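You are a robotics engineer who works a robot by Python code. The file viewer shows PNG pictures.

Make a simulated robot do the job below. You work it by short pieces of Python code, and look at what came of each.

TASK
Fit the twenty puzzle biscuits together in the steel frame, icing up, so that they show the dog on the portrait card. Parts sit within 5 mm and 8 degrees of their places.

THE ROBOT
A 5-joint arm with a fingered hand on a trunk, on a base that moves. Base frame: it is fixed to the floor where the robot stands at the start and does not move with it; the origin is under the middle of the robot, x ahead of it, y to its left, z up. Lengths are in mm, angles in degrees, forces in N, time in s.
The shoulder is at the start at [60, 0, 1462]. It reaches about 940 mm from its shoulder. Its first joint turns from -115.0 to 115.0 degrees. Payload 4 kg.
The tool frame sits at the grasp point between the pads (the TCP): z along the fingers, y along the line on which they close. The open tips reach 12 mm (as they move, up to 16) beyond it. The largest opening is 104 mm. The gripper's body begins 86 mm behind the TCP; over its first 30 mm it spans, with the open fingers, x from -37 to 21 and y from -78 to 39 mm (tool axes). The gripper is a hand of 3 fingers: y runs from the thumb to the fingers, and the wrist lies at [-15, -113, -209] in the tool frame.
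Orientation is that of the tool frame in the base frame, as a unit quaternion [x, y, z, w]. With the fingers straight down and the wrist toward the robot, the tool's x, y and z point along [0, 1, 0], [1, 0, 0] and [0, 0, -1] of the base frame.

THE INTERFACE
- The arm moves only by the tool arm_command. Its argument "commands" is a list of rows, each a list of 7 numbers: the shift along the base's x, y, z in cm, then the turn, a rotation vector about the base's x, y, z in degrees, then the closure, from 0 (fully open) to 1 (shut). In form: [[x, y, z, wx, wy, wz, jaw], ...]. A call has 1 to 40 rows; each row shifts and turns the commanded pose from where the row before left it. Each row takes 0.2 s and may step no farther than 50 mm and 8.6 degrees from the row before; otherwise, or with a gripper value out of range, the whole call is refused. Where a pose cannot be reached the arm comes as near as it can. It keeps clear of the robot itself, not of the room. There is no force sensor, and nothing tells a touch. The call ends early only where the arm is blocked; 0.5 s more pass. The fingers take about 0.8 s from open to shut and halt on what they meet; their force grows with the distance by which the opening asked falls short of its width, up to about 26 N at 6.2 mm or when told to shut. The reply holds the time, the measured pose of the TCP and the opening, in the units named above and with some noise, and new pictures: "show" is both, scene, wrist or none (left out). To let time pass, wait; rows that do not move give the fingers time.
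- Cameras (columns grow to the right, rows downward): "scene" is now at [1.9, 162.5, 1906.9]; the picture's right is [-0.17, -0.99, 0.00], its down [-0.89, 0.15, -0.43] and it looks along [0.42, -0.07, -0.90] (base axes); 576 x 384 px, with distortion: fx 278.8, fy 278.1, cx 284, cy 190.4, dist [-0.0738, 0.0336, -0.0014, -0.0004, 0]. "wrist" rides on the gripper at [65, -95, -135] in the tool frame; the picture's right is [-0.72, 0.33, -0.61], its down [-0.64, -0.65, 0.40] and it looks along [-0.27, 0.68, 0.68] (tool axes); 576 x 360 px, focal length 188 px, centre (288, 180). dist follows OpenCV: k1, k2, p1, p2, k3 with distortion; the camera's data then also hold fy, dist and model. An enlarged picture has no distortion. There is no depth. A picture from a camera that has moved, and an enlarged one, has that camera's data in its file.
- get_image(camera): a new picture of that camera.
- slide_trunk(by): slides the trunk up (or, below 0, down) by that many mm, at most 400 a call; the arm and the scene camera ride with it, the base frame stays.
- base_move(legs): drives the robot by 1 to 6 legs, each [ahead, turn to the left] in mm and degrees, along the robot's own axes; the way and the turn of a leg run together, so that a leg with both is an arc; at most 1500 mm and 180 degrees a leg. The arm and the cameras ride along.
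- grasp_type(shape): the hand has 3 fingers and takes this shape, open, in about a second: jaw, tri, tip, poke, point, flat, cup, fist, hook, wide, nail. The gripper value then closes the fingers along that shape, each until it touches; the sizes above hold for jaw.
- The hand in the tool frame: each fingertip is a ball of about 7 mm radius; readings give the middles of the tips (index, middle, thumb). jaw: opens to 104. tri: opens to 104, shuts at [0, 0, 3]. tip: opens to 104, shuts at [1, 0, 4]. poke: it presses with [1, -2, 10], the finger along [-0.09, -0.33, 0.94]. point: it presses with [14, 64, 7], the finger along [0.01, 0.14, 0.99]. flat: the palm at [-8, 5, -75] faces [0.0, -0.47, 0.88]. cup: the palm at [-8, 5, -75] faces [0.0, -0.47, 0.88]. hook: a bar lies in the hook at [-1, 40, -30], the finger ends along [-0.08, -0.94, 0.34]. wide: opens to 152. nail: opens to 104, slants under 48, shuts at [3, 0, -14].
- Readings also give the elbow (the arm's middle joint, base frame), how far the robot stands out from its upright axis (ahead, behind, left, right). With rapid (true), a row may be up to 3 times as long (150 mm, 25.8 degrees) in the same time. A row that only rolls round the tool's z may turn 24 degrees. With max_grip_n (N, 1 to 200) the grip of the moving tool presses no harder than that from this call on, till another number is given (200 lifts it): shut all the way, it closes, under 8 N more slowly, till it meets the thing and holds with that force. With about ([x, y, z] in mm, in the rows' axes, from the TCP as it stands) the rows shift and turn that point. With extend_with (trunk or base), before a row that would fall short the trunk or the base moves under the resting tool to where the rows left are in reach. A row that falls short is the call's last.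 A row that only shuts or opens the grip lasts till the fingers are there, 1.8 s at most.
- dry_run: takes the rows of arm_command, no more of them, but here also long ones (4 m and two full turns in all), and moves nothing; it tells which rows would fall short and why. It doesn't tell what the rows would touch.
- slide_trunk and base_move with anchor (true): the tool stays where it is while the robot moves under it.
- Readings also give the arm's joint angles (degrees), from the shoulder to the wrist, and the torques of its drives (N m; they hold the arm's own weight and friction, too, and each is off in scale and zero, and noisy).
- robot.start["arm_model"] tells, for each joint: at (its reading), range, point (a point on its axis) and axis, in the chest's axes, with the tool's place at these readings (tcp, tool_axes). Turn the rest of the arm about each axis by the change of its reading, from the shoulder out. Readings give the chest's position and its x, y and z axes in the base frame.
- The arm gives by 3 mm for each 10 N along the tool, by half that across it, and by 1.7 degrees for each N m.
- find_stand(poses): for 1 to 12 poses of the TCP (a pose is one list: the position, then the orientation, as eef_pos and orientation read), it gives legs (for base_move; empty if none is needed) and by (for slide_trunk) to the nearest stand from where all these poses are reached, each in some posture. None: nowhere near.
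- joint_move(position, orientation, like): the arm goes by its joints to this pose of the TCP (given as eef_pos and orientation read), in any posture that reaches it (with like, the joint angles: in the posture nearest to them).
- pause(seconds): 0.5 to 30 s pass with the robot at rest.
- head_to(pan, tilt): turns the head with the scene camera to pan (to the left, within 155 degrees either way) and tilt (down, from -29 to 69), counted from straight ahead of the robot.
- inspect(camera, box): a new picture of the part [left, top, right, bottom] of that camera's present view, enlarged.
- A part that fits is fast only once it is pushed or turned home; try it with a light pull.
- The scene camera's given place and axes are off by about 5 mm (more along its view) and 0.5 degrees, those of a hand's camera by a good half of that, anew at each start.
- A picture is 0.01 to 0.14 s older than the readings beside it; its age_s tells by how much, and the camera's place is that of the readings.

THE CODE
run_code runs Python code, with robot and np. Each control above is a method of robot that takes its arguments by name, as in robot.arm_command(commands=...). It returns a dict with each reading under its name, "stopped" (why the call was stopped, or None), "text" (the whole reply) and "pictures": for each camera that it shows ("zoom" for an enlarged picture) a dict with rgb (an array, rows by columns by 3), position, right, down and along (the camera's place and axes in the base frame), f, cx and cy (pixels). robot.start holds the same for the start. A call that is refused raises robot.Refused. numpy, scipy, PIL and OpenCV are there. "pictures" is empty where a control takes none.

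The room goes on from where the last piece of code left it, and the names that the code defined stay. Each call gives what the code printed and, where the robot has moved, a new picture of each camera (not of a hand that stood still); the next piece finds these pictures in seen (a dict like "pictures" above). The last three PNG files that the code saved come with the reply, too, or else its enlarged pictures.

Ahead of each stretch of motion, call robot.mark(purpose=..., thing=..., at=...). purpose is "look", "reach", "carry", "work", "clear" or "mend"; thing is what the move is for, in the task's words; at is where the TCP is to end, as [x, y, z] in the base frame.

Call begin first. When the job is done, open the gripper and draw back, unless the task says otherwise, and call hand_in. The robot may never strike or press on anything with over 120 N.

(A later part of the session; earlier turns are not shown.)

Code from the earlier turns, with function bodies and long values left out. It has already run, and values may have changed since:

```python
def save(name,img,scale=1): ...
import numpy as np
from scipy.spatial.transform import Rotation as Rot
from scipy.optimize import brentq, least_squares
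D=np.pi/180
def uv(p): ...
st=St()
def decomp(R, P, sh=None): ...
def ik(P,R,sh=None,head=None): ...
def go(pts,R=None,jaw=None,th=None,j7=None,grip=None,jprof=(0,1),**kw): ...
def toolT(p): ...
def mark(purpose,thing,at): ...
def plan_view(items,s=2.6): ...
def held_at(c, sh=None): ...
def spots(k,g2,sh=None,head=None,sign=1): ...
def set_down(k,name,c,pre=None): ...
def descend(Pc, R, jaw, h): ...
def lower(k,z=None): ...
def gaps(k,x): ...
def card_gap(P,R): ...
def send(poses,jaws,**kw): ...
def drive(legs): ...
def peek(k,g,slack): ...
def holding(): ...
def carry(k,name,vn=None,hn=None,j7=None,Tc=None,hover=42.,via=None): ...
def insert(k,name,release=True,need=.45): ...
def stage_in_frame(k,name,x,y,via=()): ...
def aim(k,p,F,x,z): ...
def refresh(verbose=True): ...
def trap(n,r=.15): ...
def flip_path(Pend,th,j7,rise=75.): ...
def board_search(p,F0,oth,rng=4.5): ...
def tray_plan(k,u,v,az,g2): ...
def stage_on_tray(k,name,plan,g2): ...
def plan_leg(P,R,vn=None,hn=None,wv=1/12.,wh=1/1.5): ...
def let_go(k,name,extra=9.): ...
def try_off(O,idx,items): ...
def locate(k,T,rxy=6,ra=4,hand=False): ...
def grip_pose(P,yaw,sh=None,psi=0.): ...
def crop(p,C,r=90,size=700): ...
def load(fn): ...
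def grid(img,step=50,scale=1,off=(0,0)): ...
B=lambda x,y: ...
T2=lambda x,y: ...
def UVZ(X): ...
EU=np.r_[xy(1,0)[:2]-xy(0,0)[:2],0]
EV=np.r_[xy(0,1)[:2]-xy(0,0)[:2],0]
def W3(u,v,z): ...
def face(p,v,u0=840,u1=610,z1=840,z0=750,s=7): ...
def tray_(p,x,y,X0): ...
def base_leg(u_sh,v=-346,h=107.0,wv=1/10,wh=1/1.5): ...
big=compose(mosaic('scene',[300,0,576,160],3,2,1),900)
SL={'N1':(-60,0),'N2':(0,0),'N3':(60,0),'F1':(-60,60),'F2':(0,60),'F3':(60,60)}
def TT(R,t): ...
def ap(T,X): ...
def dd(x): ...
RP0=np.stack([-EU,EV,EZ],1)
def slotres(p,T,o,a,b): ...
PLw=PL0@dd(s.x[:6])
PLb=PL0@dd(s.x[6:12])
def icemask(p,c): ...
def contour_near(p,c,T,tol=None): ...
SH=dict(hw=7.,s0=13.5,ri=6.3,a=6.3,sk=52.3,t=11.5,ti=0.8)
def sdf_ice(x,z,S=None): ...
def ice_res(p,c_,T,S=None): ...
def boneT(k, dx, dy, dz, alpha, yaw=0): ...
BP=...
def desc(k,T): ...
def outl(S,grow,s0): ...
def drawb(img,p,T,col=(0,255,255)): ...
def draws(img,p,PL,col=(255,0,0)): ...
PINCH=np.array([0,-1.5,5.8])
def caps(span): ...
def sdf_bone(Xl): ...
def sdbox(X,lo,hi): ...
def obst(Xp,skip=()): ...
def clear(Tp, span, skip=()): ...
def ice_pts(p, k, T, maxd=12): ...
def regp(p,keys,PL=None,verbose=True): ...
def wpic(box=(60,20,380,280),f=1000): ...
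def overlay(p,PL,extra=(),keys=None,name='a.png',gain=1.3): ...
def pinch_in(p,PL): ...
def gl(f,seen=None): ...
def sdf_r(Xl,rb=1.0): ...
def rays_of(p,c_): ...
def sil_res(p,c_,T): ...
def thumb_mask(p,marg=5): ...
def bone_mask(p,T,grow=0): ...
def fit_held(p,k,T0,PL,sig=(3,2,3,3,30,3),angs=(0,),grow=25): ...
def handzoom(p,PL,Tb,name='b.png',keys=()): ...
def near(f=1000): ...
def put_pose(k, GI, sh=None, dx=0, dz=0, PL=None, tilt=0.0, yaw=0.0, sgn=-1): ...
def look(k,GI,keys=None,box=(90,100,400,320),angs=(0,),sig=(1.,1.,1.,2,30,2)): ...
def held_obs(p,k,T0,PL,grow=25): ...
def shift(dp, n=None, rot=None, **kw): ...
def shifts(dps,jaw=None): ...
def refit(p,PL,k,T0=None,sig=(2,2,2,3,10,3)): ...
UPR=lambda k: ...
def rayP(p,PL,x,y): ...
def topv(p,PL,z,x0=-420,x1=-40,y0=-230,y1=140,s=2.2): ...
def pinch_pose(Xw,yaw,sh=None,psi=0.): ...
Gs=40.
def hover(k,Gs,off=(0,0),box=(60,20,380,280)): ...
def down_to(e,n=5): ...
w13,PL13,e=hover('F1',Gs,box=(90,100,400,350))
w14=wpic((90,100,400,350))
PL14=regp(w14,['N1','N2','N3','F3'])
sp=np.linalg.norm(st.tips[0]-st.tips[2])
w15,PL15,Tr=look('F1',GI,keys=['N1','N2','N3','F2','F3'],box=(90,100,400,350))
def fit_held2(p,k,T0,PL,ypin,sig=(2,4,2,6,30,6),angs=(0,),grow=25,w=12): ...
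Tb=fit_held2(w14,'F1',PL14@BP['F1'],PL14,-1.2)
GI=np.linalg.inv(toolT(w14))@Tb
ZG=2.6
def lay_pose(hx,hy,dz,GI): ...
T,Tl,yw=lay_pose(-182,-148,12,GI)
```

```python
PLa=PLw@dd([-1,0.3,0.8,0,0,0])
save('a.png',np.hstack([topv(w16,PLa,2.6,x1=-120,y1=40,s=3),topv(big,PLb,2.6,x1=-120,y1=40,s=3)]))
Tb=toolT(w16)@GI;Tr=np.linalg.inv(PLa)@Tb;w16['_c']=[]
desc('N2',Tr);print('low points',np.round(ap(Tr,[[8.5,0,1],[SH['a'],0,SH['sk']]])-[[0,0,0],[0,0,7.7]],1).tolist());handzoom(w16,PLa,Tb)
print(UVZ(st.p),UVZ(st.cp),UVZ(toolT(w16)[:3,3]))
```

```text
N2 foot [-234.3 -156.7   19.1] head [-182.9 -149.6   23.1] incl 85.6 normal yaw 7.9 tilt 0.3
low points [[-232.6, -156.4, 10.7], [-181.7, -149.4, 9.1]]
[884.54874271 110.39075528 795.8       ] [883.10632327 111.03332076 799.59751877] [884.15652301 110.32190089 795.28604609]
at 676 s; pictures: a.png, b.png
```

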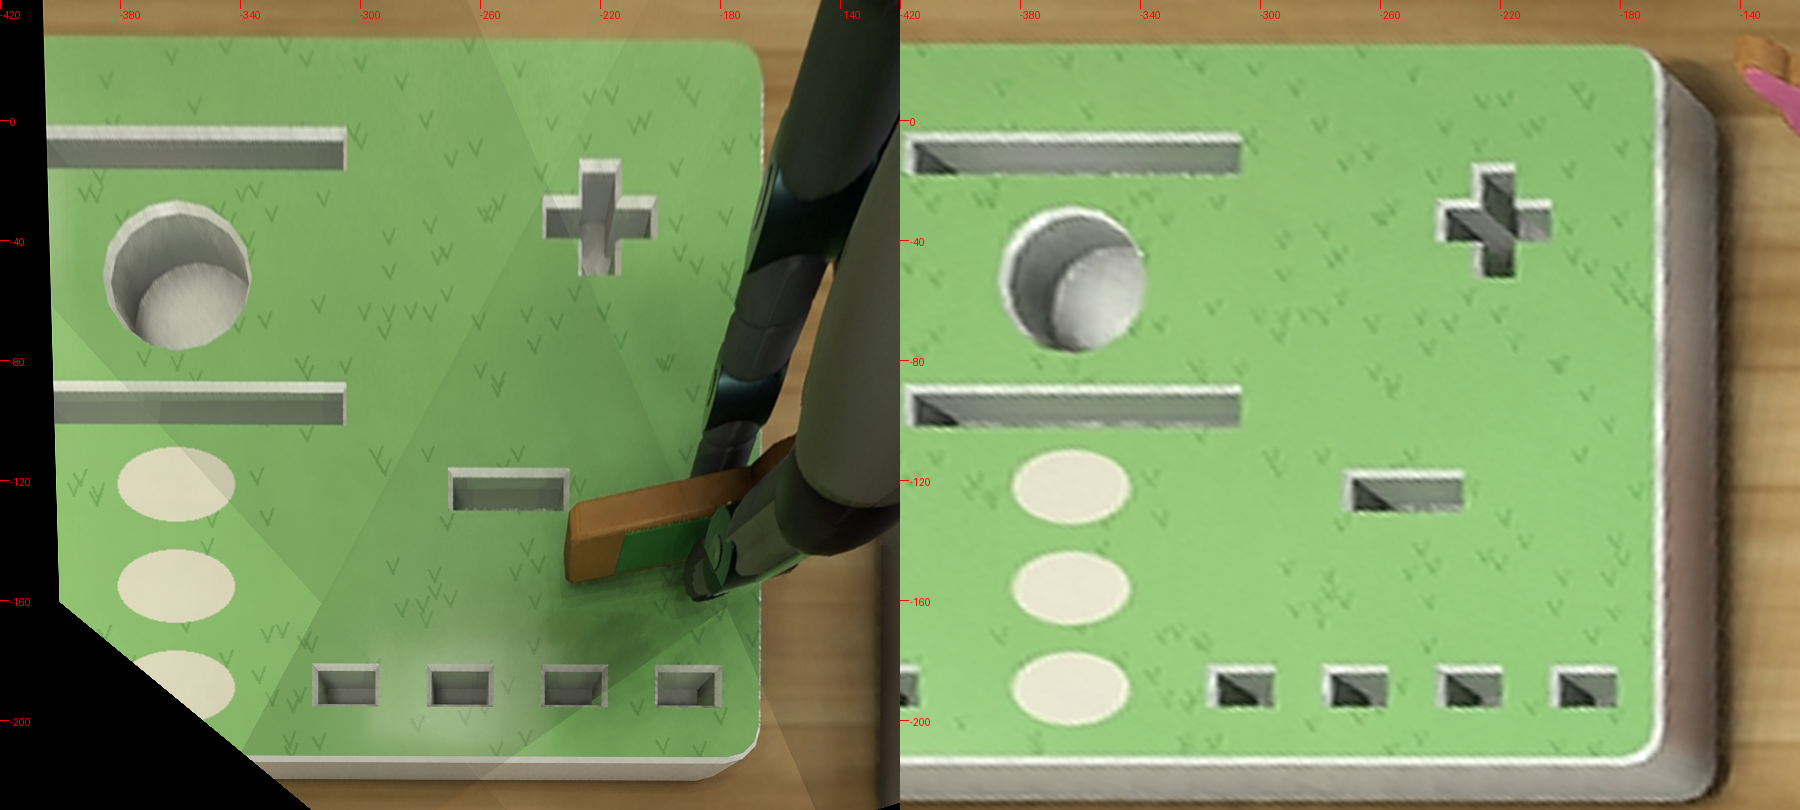

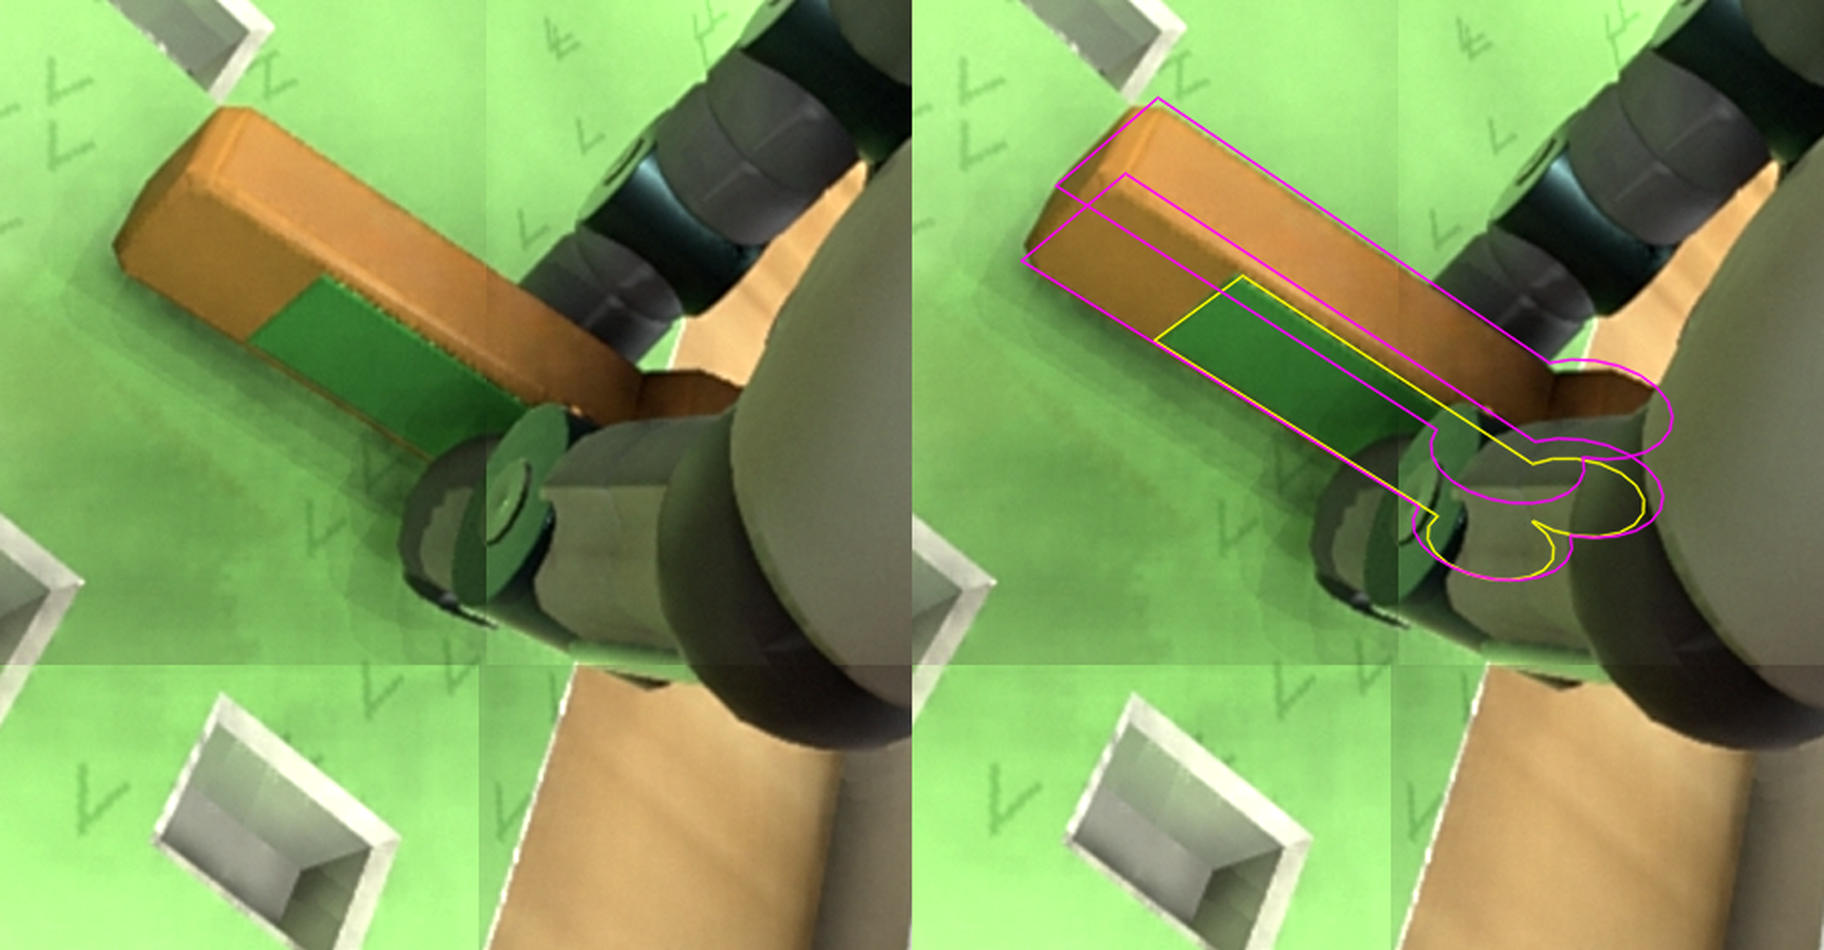

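```python
z0=st.p[2]
shifts([(0,0,-3),(0,0,-5.8),(0,0,-7.2)])
print(st.p[2]-z0)
w17=wpic((130,120,340,300));Tb=toolT(w17)@GI;Tr=np.linalg.inv(PLa)@Tb;w17['_c']=[]
desc('N2',Tr);print('low points',np.round(ap(Tr,[[8.5,0,1],[SH['a'],0,SH['sk']]])-[[0,0,0],[0,0,7.7]],1).tolist());handzoom(w17,PLa,Tb)
```

```text
-6.199999999999932
N2 foot [-233.1 -156.4   13. ] head [-181.7 -149.2   17. ] incl 85.6 normal yaw 8.0 tilt 0.4
low points [[-231.5, -156.1, 4.6], [-180.5, -149.0, 3.0]]
at 677 s; pictures: scene, wrist, b.png
```

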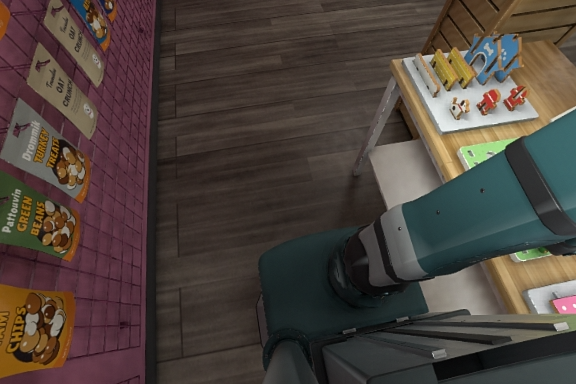

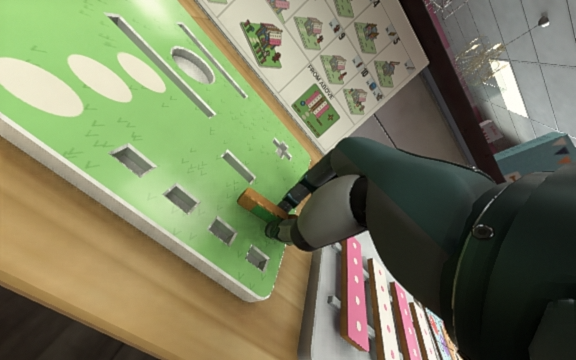

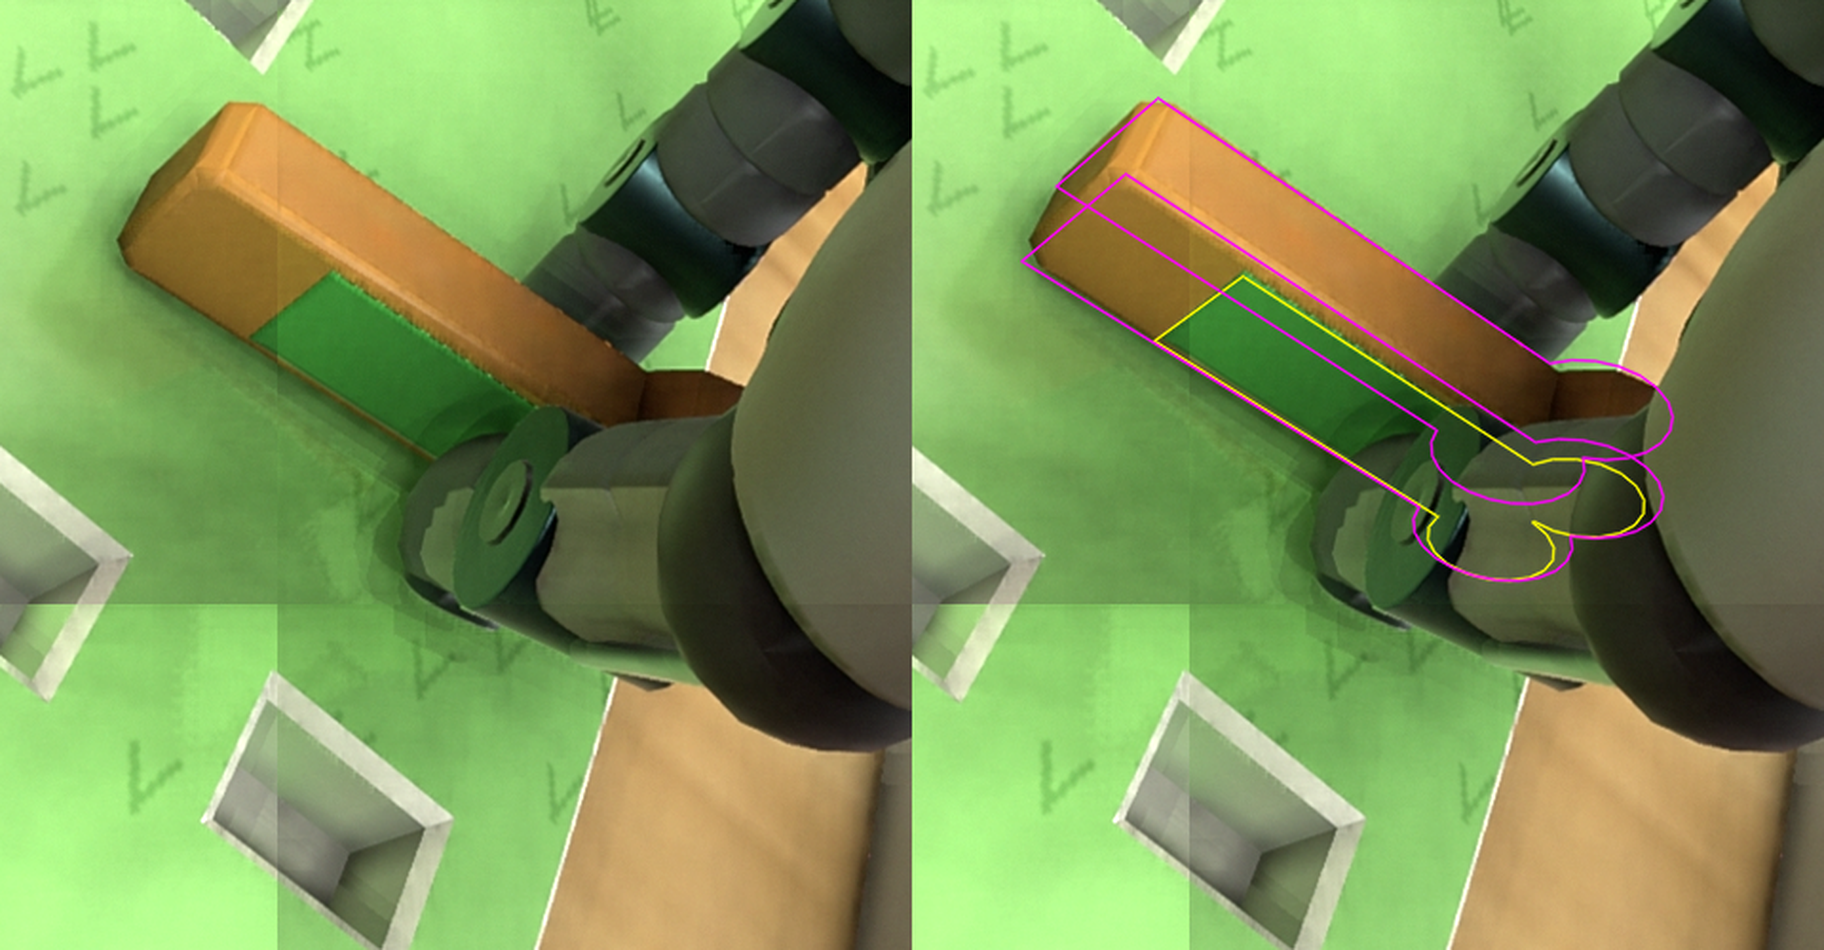

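```python
mark('clear','far-left bone biscuit',st.cp+[0,0,45])
r=send([(st.cp,st.cR)]*2,[0.84,0.735]);print(st.tips.tolist())
assert st.tips[2][1]<-18 and st.tips[0][1]>17
w18=wpic((130,120,340,300));w18['_c']=[];handzoom(w18,PLa,Tb,'a.png')
shifts([(0,0,5),(-1,0,16),(-2,0,32),(-2,2,45)])
w19=wpic((60,40,420,350));w19['_c']=[];handzoom(w19,PLa,Tb)
```

```text
[[-0.3, 19.8, 4.0], [-8.8, -4.1, -47.3], [-0.3, -21.8, 2.4]]
at 680 s; pictures: scene, wrist, a.png, b.png
```

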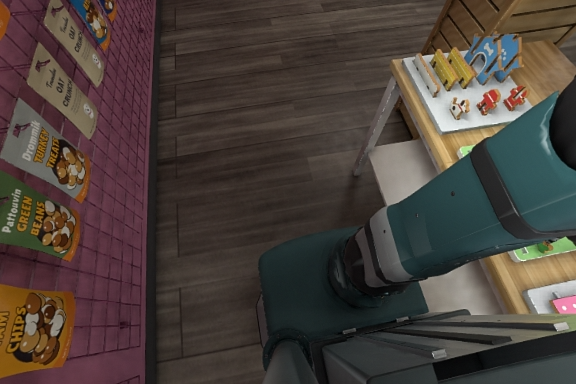

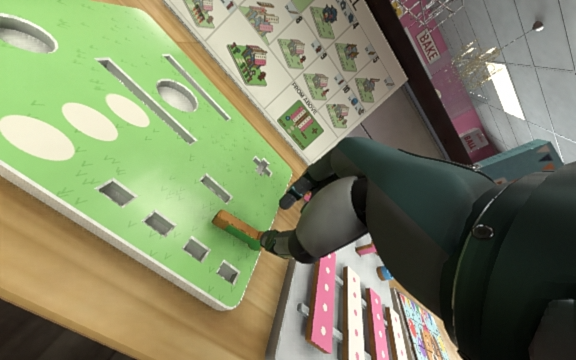

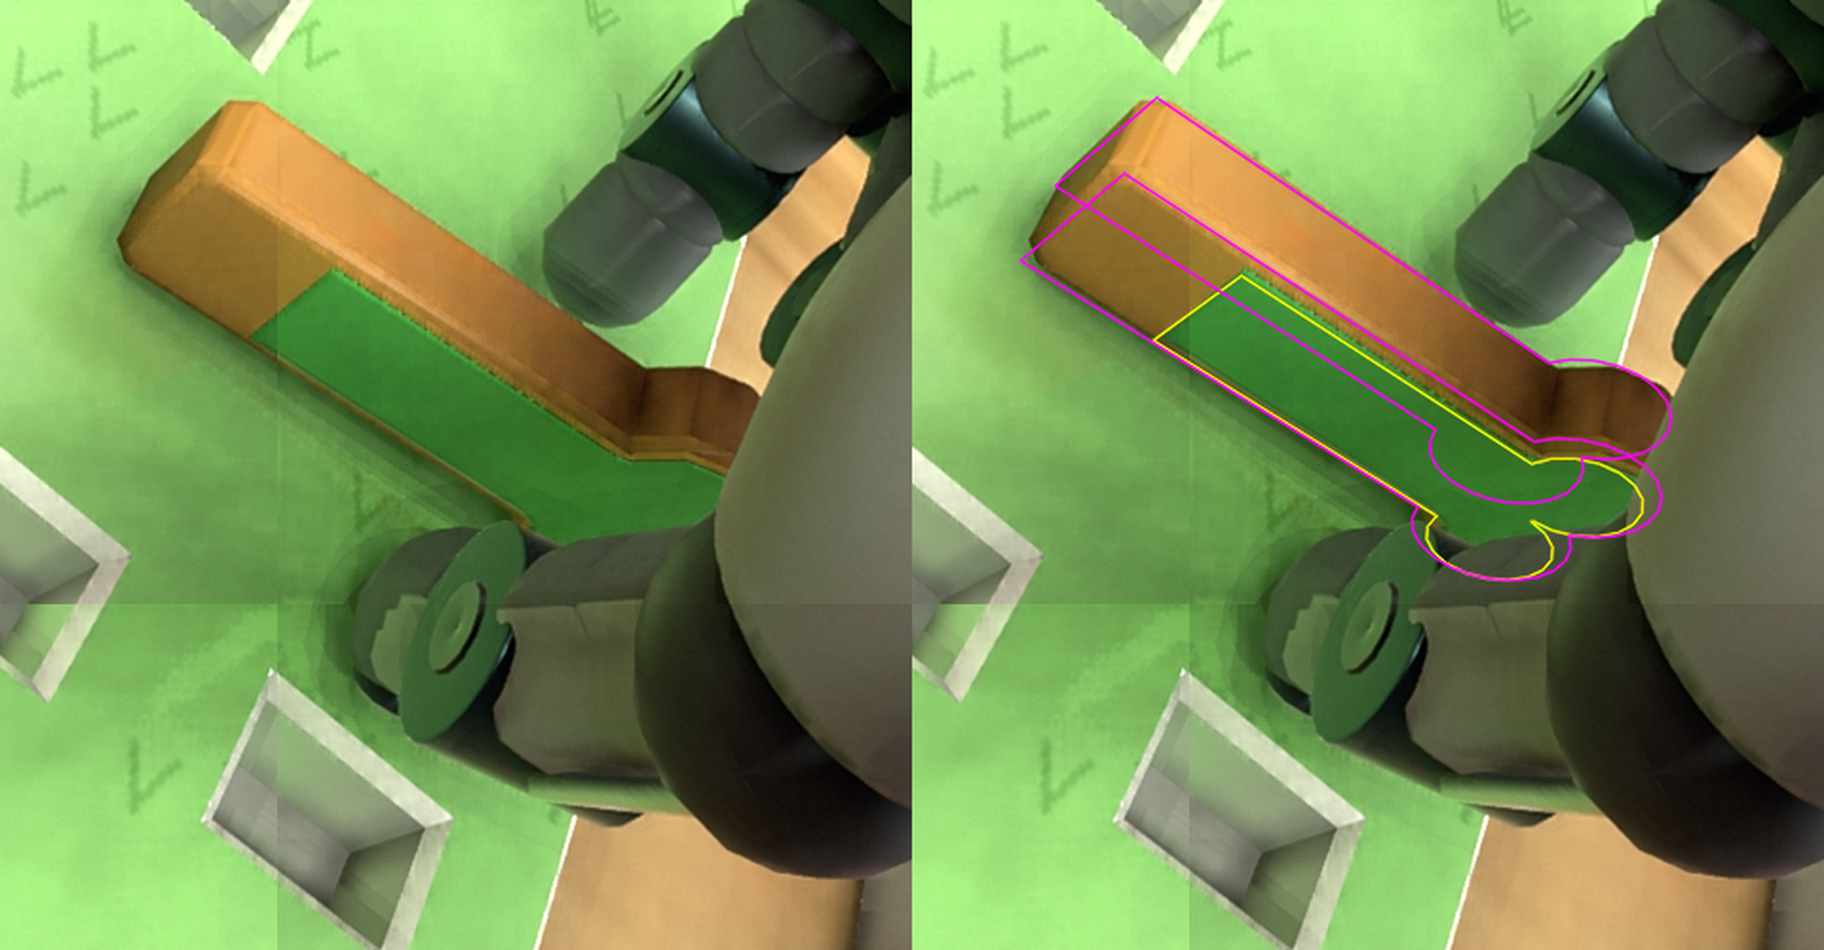

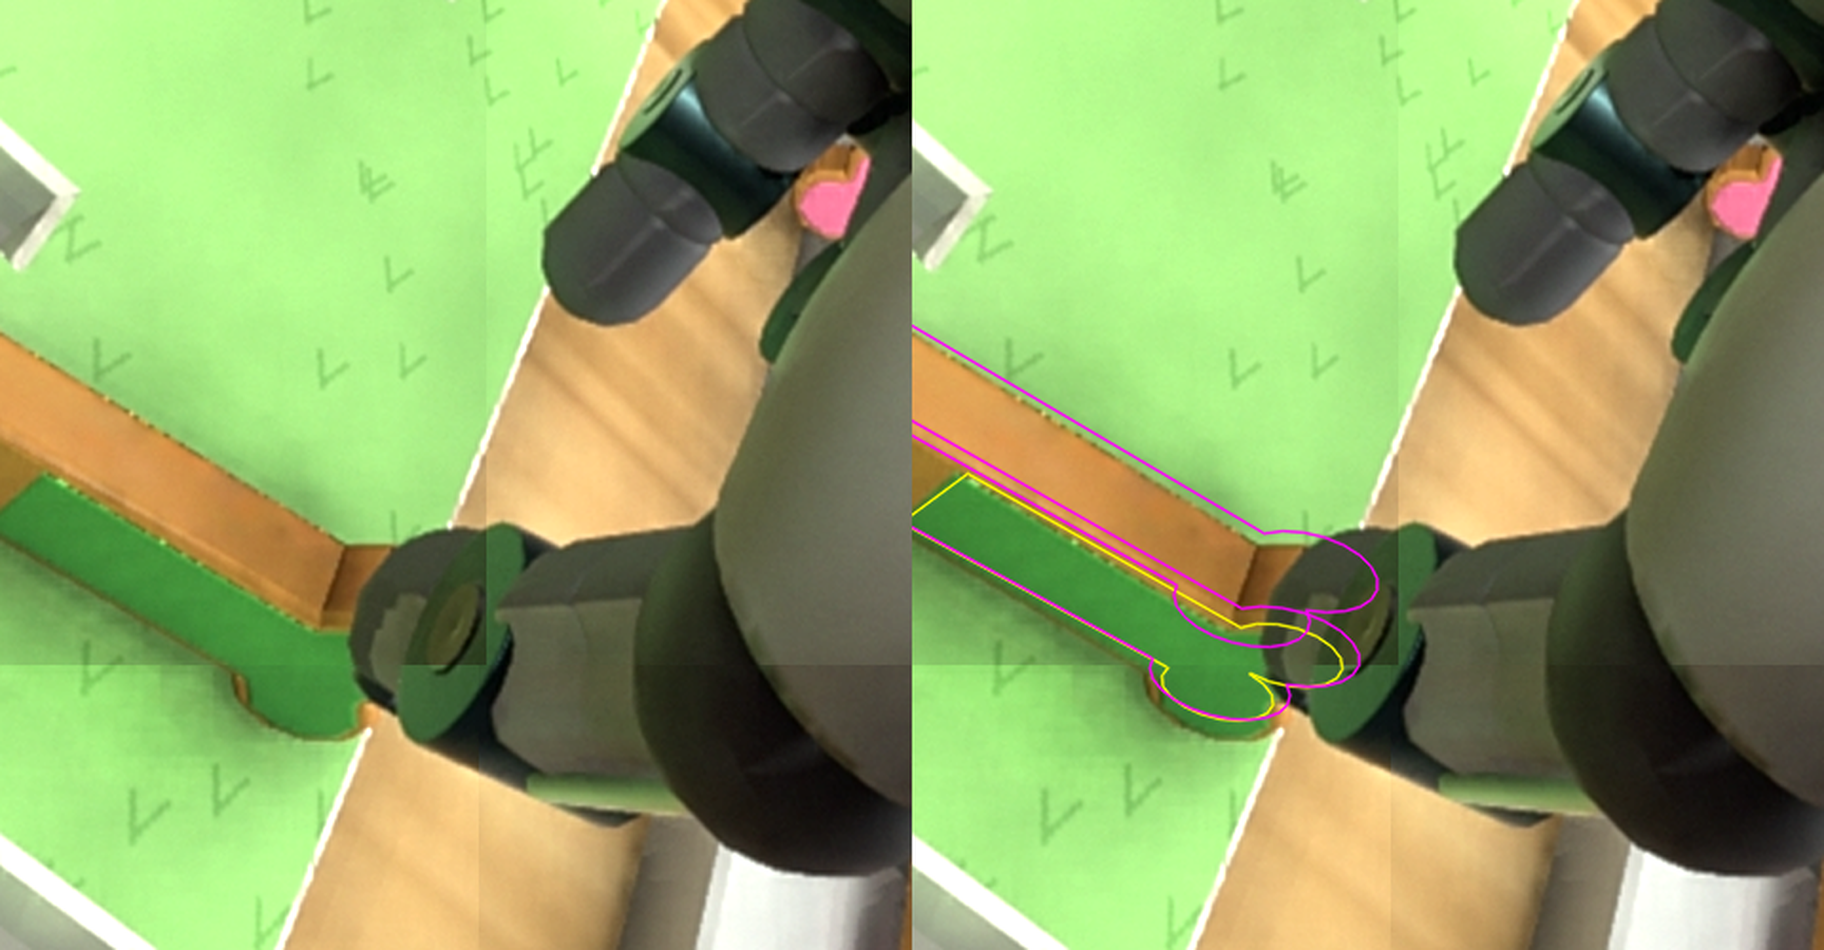

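```python
BP['F1']=np.linalg.inv(PLa)@Tb
KEYS=lambda k:[j for j in BP if j!=k and not (j=='F1' and BP['F1'][0,3]<-150)]
Gs=50.
P,R,ph=pinch_pose(ap(PLw@BP['N2'],[0,-1,Gs])[0],17.5);print(ph,ik(P,R))
mark('mend','middle near bone biscuit',P)
go([W3(800,195,858),P+[0,0,58]+EU*8,P+[0,0,30]],R=grip_pose(P+[0,0,30],16.5)[0],vmax=34.)
def hover(k,Gs,off=(0,0),box=(60,60,400,330)):
    p=wpic(box);PL=regp(p,KEYS(None));overlay(p,PL,gain=1.1);Tp=pinch_in(p,PL)
    e=Tp[:3,3]-ap(BP[k],[off[0],off[1],Gs])[0]
    print('pinch in bone',np.round((np.linalg.inv(BP[k])@Tp)[:3,3],1),'plate',np.round(e,1),'closing line in bone',np.round(BP[k][:3,:3].T@Tp[:3,1],3),st.tips.tolist(),st.q)
    print({a:b for a,b in clear(Tp@TT(np.eye(3),-PINCH),25,(k,)).items() if b[0]<15})
    return p,PL,e
w20,PL20,e=hover('N2',Gs,(0,-1))
```

```text
-12.838480279221812 {'j1': np.float64(106.1), 'j2': np.float64(40.0), 'j4': np.float64(87.8), 'j6': np.float64(13.4), 'j7': np.float64(-20.7), 'd': 503, 'err': np.float64(0.0)}
plate shift [ 0.29 -0.21  1.15  0.35 -0.36 -0.16] {'N1': 218, 'N2': 362, 'N3': 296, 'F2': 183} med 0.47
pinch in bone [25.5 -2.3 55.4] plate [-0.5 -1.1 26.1] closing line in bone [ 0.025  0.999 -0.041] [[-0.3, 19.8, 4.0], [-8.8, -4.1, -47.3], [-0.3, -21.8, 2.4]] [106.2  31.1   0.   99.4   0.   10.7 -17.1]
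{}
at 683 s; pictures: scene, wrist
```

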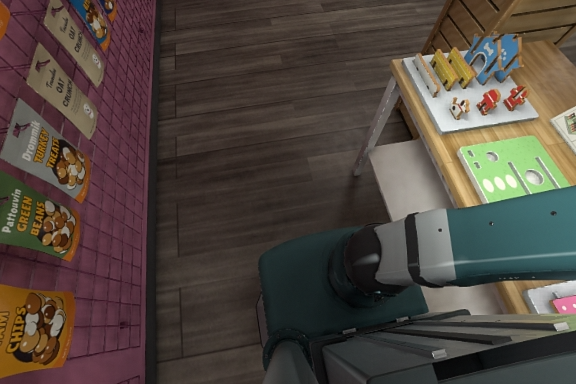

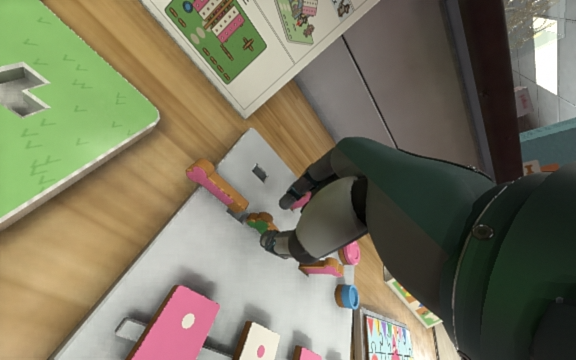

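```python
def shifts(dps,jaw=None,rot=(0,0,0)):
    poses=[];n=len(dps)
    for i,dp in enumerate(dps):
        R0=Rot.from_rotvec(RP0@np.array(rot,float)*D*min(1,(i+1)/max(1,n-2))).as_matrix()@st.cR;y=R0[:,1]
        X=st.cp+st.cR@PINCH+RP0@np.array(dp,float)
        def mk(a): Rn=Rot.from_rotvec(y*a*D).as_matrix()@R0;return X-Rn@PINCH,Rn
        poses.append(mk(brentq(lambda a:decomp(mk(a)[1],mk(a)[0])[2],-12,12)))
    for P_,R_ in poses: k_=ik(P_,R_);assert k_['j1']<111.6 and k_['d']<694,k_
    return send(poses,[st.jaw]*len(poses) if jaw is None else jaw)
def down_to(e,rot=(0,0,0)):
    e=np.array(e);shifts([(-e[0]*b,-e[1]*b,-e[2]*a) for a,b in zip([0.3,0.62,0.85,0.96,1.],[0.55,0.85,0.97,1,1])],rot=rot)
down_to(e-[0,-0.8,0.5],rot=(-1,0,2.3))
w21,PL21,e=hover('N2',Gs,(0,-1))
overlay(w21,PL21,name='b.png',gain=1.15)
```

```text
plate shift [-0.85  0.96  0.53  0.12 -0.44 -0.28] {'N1': 209, 'N2': 239, 'N3': 224, 'F2': 138} med 0.44
pinch in bone [ 0.9 -2.1 50.4] plate [-0.2 -1.1  1. ] closing line in bone [ 0.006  1.    -0.006] [[-0.3, 19.8, 4.0], [-8.8, -4.1, -47.3], [-0.3, -21.8, 2.4]] [106.1  33.7   0.   99.4   0.    8.5 -19.7]
{'plate': (7.3, 'idx')}
at 684 s; pictures: scene, wrist
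```

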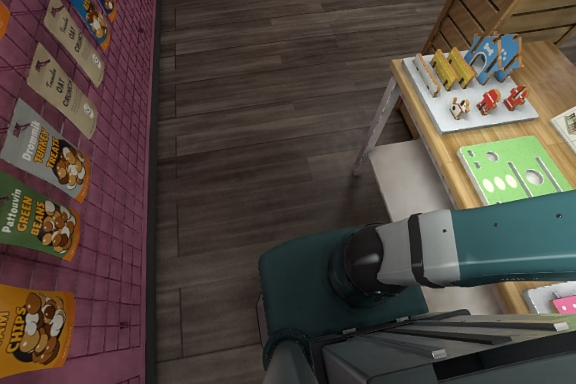

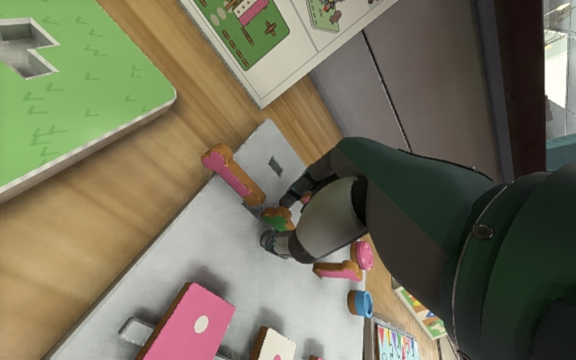

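```python
_ov=overlay
def overlay(p,PL,extra=(),keys=None,name='a.png',gain=1.3):
    im=np.clip(p['rgb'].astype(float)*gain,0,255).astype(np.uint8);draws(im,p,PL)
    for k in (keys if keys is not None else BP): drawb(im,p,PL@BP[k])
    for T in extra: drawb(im,p,T,(255,0,255))
    save(name,im,min(1,1400/im.shape[1]))
r=send([(st.cp,st.cR)],[1.0],max_grip_n=1);print(st.tips.tolist())
sp=np.linalg.norm(st.tips[0]-st.tips[2]);assert 21<sp<27
ypin=lambda:-1.5-((st.tips[0][1]+st.tips[2][1])/2-0.3)
w22=wpic((90,100,400,330));PL22=regp(w22,['N1','N3','F2','F3']);Tb=fit_held2(w22,'N2',PL22@BP['N2'],PL22,ypin(),sig=(1,2,1,2,4,4));desc('N2',np.linalg.inv(PL22)@Tb);handzoom(w22,PL22,Tb,'c.png')
GI=np.linalg.inv(toolT(w22))@Tb
shifts([(0,0,3),(1,0,9),(2,0,18),(2,0,26)])
def look(k,GI,box=(90,100,400,330),angs=(0,),sig=(1.,1.,1.,2,30,2),yp=None):
    keys=KEYS(k);p=wpic(box);PL=regp(p,keys)
    if yp is None: yp=ap(np.linalg.inv(GI),PINCH)[0,1]
    Tb=fit_held2(p,k,toolT(p)@GI,PL,yp,angs=angs,sig=sig);Tr=np.linalg.inv(PL)@Tb;desc(k,Tr)
    c=ap(Tr,[[-8.5,0,0],[8.5,0,0]])-np.r_[SL[k],0];pin=pinch_in(p,PL)[:3,3]-np.r_[SL[k],0]
    print('corners',np.round(c,1).tolist(),'pinch',np.round(pin,1))
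    handzoom(p,PL,Tb);overlay(p,PL,[Tb],keys,gain=1.1)
    return p,PL,Tr
w23,PL23,Tr=look('N2',GI)
```

```text
[[1.2, 13.2, 2.6], [-9.3, -4.3, -48.8], [-0.1, -10.0, 2.9]]
plate shift [-0.85  0.81  0.76  0.11 -0.2  -0.11] {'N1': 209, 'N3': 225, 'F2': 142} med 0.36
held fit 323 254 [-0.   0.2 -0.  -0.5  0.2 -0.7] med 0.55 pinch in bone [ 0.7 -2.  50.4]
N2 foot [10.3 -1.1  4.7] head [-40.7  -0.3  14.9] incl -78.7 normal yaw -1.0 tilt 0.2
plate shift [-0.88  0.98  0.43  0.18 -0.02  0.04] {'N1': 219, 'N3': 201} med 0.34
held fit 457 204 [-0.2  0.1  0.6 -0.1  5.2 -1.2] med 0.53 pinch in bone [ 0.8 -2.  49.9]
N2 foot [11.3 -1.5 26.4] head [-38.6  -0.4  41. ] incl -73.7 normal yaw -1.5 tilt 1.1
corners [[9.0, -1.2, 18.2], [13.7, -1.7, 34.5]] pinch [-36.4  -2.5  41.1]
at 687 s; pictures: scene, wrist, c.png, b.png, a.png
```

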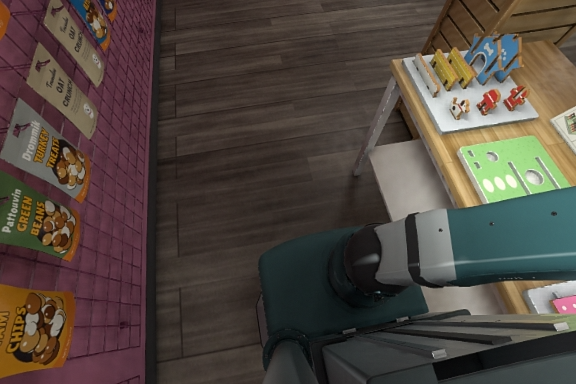

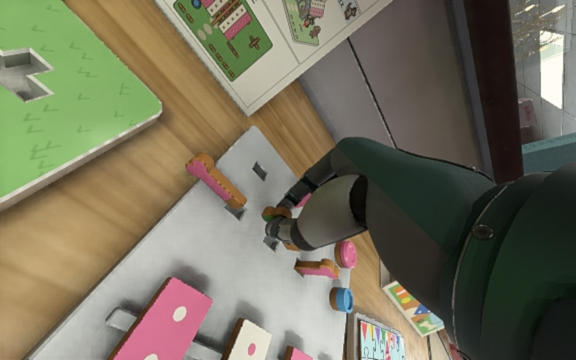

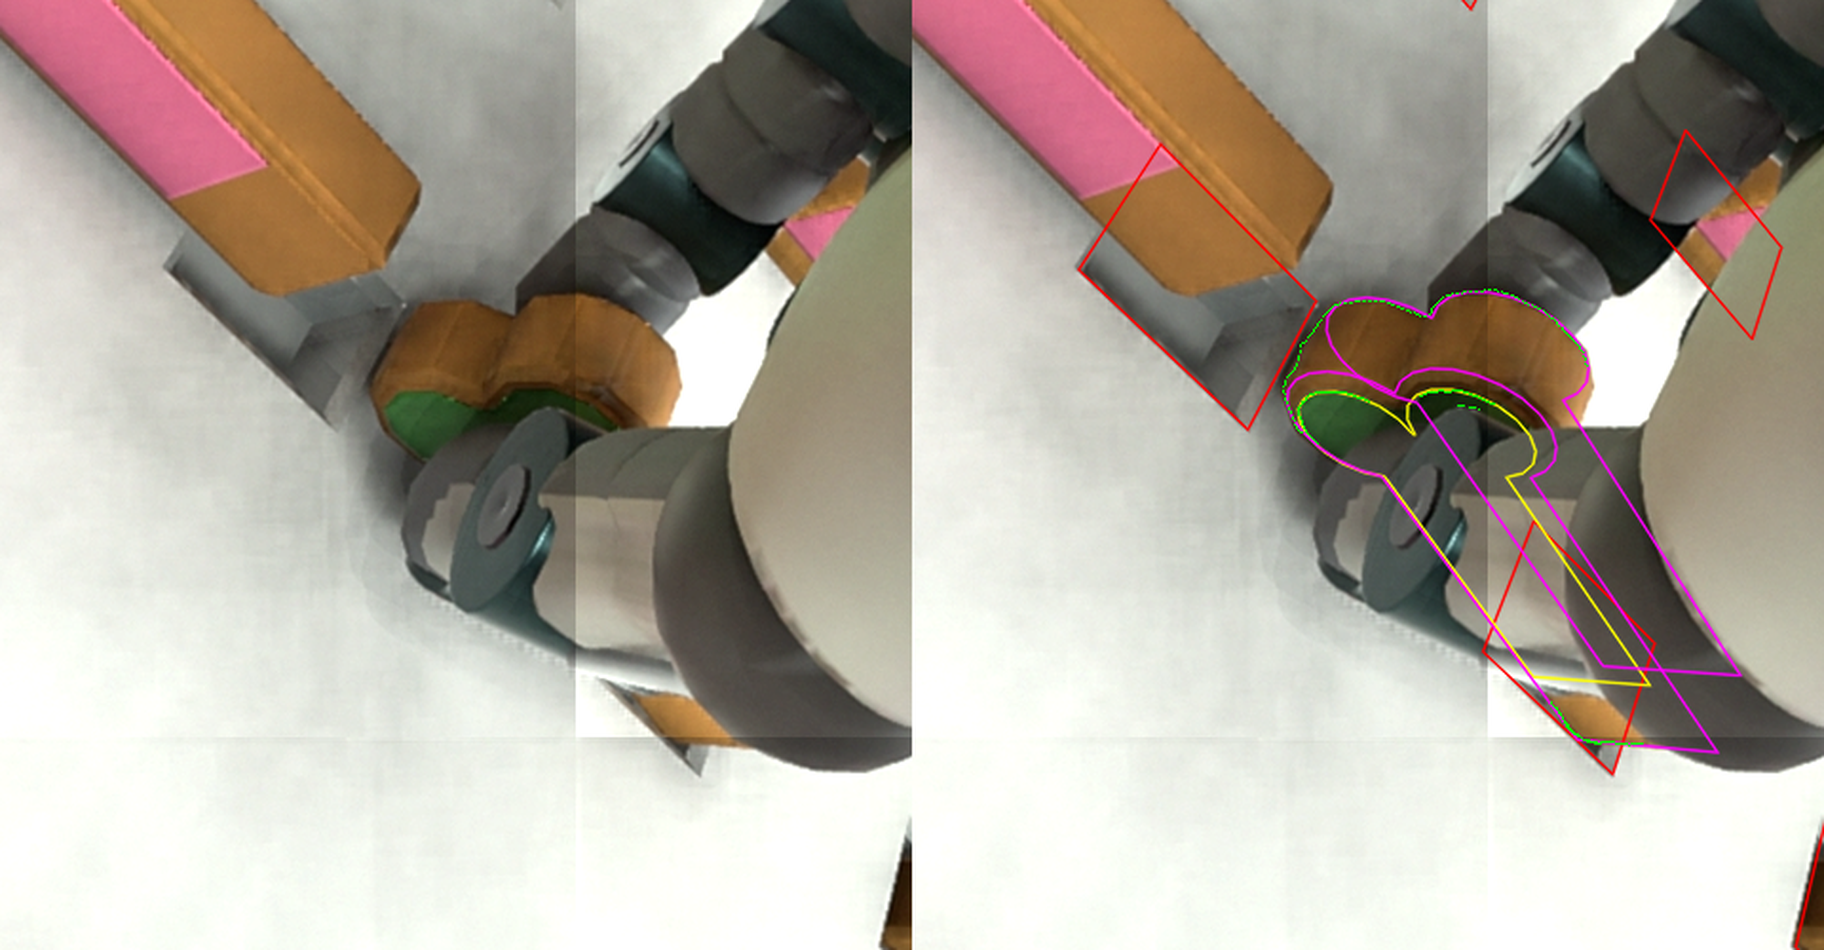

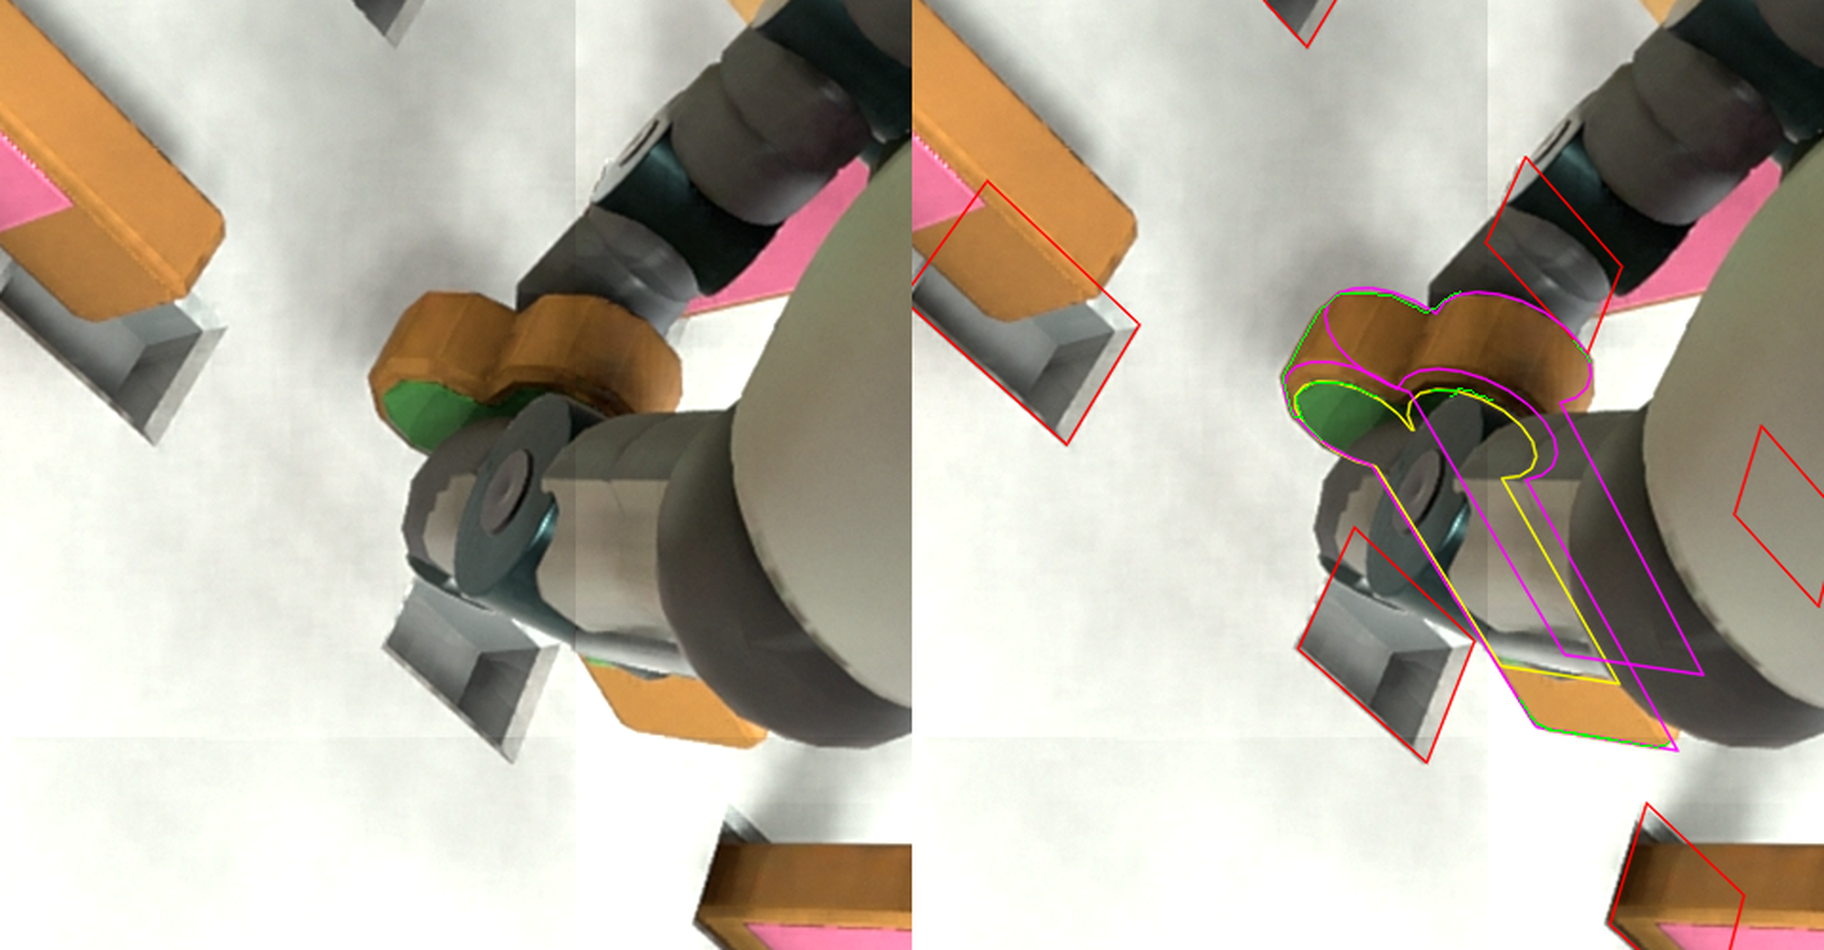

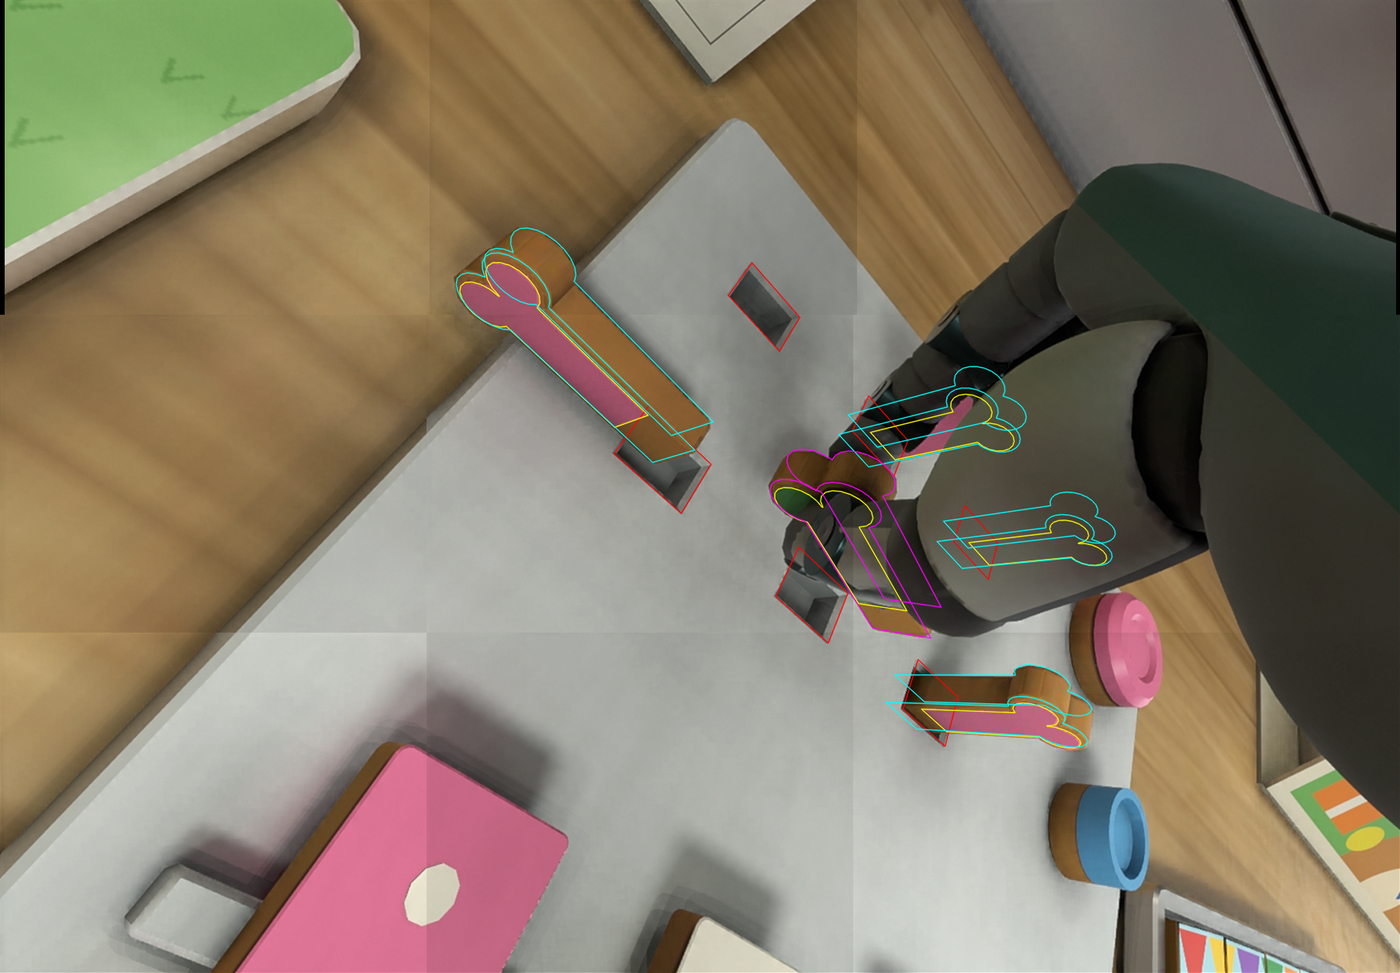

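```python
GI=np.linalg.inv(toolT(w23))@PL23@Tr
yF=np.degrees(np.arctan2(-BP['F1'][0,1],BP['F1'][1,1]))+17.5
for ush in (100,130,160,190):
    leg,sh1,h1,c1=base_leg(ush,v=-333,h=107.3)
    T,Tb_,g=put_pose('N2',GI,sh1,dx=-6,dz=-10);k_=ik(T[:3,3],T[:3,:3],sh1,h1)
    Tf=T.copy();Tf[:3,3]+=RP0@(np.array([0.8,-2,39.4])-ap(Tb_,[0.8,-2,49.9])[0])
    P,R,ph=pinch_pose(ap(PLw@BP['F1'],[0,-1,50])[0],yF,sh1)
    print(ush,leg,'gamma %.1f'%g,k_['d'],clear(np.linalg.inv(PLw)@Tf,42,('N2',)),'| F1 phi %.1f'%ph,ik(P,R,sh1,h1)['d'],clear(np.linalg.inv(PLw)@TT(R,P),42))
```

```text
100 [-802.0, 0.4] gamma -21.2 665 {'N3': (12.0, 'mid'), 'F2': (17.4, 'idx'), 'F3': (24.7, 'mid')} | F1 phi 61.0 674 {'F1': (7.6, 'idx'), 'planks': (5.7, 'body'), 'green': (3.1, 'idx')}
130 [-772.0, 0.4] gamma -23.5 650 {'N3': (13.5, 'mid'), 'F2': (17.5, 'idx')} | F1 phi 57.3 652 {'F1': (7.6, 'idx'), 'planks': (13.5, 'body'), 'green': (3.0, 'idx')}
160 [-742.0, 0.4] gamma -25.8 637 {'N3': (15.0, 'mid'), 'F2': (17.6, 'idx')} | F1 phi 54.0 631 {'F1': (7.6, 'idx'), 'planks': (20.4, 'body'), 'green': (3.0, 'idx')}
190 [-712.0, 0.3] gamma -28.0 623 {'N3': (16.4, 'mid'), 'F2': (17.6, 'idx')} | F1 phi 50.9 611 {'F1': (7.6, 'idx'), 'green': (3.0, 'idx')}
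at 687 s; pictures: none, as the robot has not moved
```

```python
leg,sh1,h1,c1=base_leg(135,v=-333,h=107.3)
T,Tb_,g=put_pose('N2',GI,sh1,dx=-6,dz=-8)
mark('mend','middle near bone biscuit',T[:3,3])
Pc=st.cp+[0,0,82]-EV*15;Rn,_=grip_pose(Pc,14)
go([st.cp+[0,0,45],Pc],R=Rn);assert st.p[2]>885
drive([leg]);print(uv(st.sh),st.head,UVZ(st.p),st.tips.tolist())
def over_slot(k,GI,dz=24,dx=-6,sgn=-1):
    T,Tb_,g=put_pose(k,GI,None,dx=dx,dz=dz,sgn=sgn);print('gamma',g,ik(T[:3,3],T[:3,:3]),UVZ(T[:3,3]))
    return T
T=over_slot('N2',GI);P=T[:3,3];u_=uv(P)[0]
# high over the standing bones, then straight down
go([W3(250,215,905),W3(u_-140,245,912),P+[0,0,66]-EU*25],R=grip_pose(P+[0,0,66]-EU*25,40)[0] if False else put_pose('N2',GI,None,dx=19,dz=90)[0][:3,:3],vmax=40.)
go([P+[0,0,34]-EU*2,P],R=T[:3,:3],vmax=22.)
w24,PL24,Tr=look('N2',GI,angs=(0,6))
```

```text
drive ([[-767.0, 0.4]], -746.8, 1.7, 1.09) base uv [  95. -331.] head 108.2 
[ 154.82143216 -332.07724742] 108.21571739366054 [ -7.61104672 250.28800375 896.2       ] [[-0.2, 12.9, 3.7], [-9.3, -4.3, -48.8], [-0.3, -9.3, 3.5]]
gamma -25.27400279288291 {'j1': np.float64(50.6), 'j2': np.float64(60.8), 'j4': np.float64(47.4), 'j6': np.float64(22.4), 'j7': np.float64(51.3), 'd': 639, 'err': np.float64(0.0)} [703.88172171 262.57021715 842.86019089]
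plate shift [-0.78  1.63  2.78  0.55 -0.21 -0.11] {'N1': 241, 'N3': 228, 'F2': 110} med 0.50
held fit 434 254 [-0.   0.2 -0.1 -0.2  1.3  0.8] med 0.46 pinch in bone [ 0.7 -2.2 50. ]
N2 foot [-1.2 -0.4 26.1] head [-21.    1.7  74.1] incl -22.5 normal yaw -0.7 tilt -2.2
corners [[-9.0, -0.4, 22.8], [6.7, -0.4, 29.3]] pinch [-19.6  -0.5  72.5]
at 698 s; pictures: scene, wrist, b.png, a.png
```

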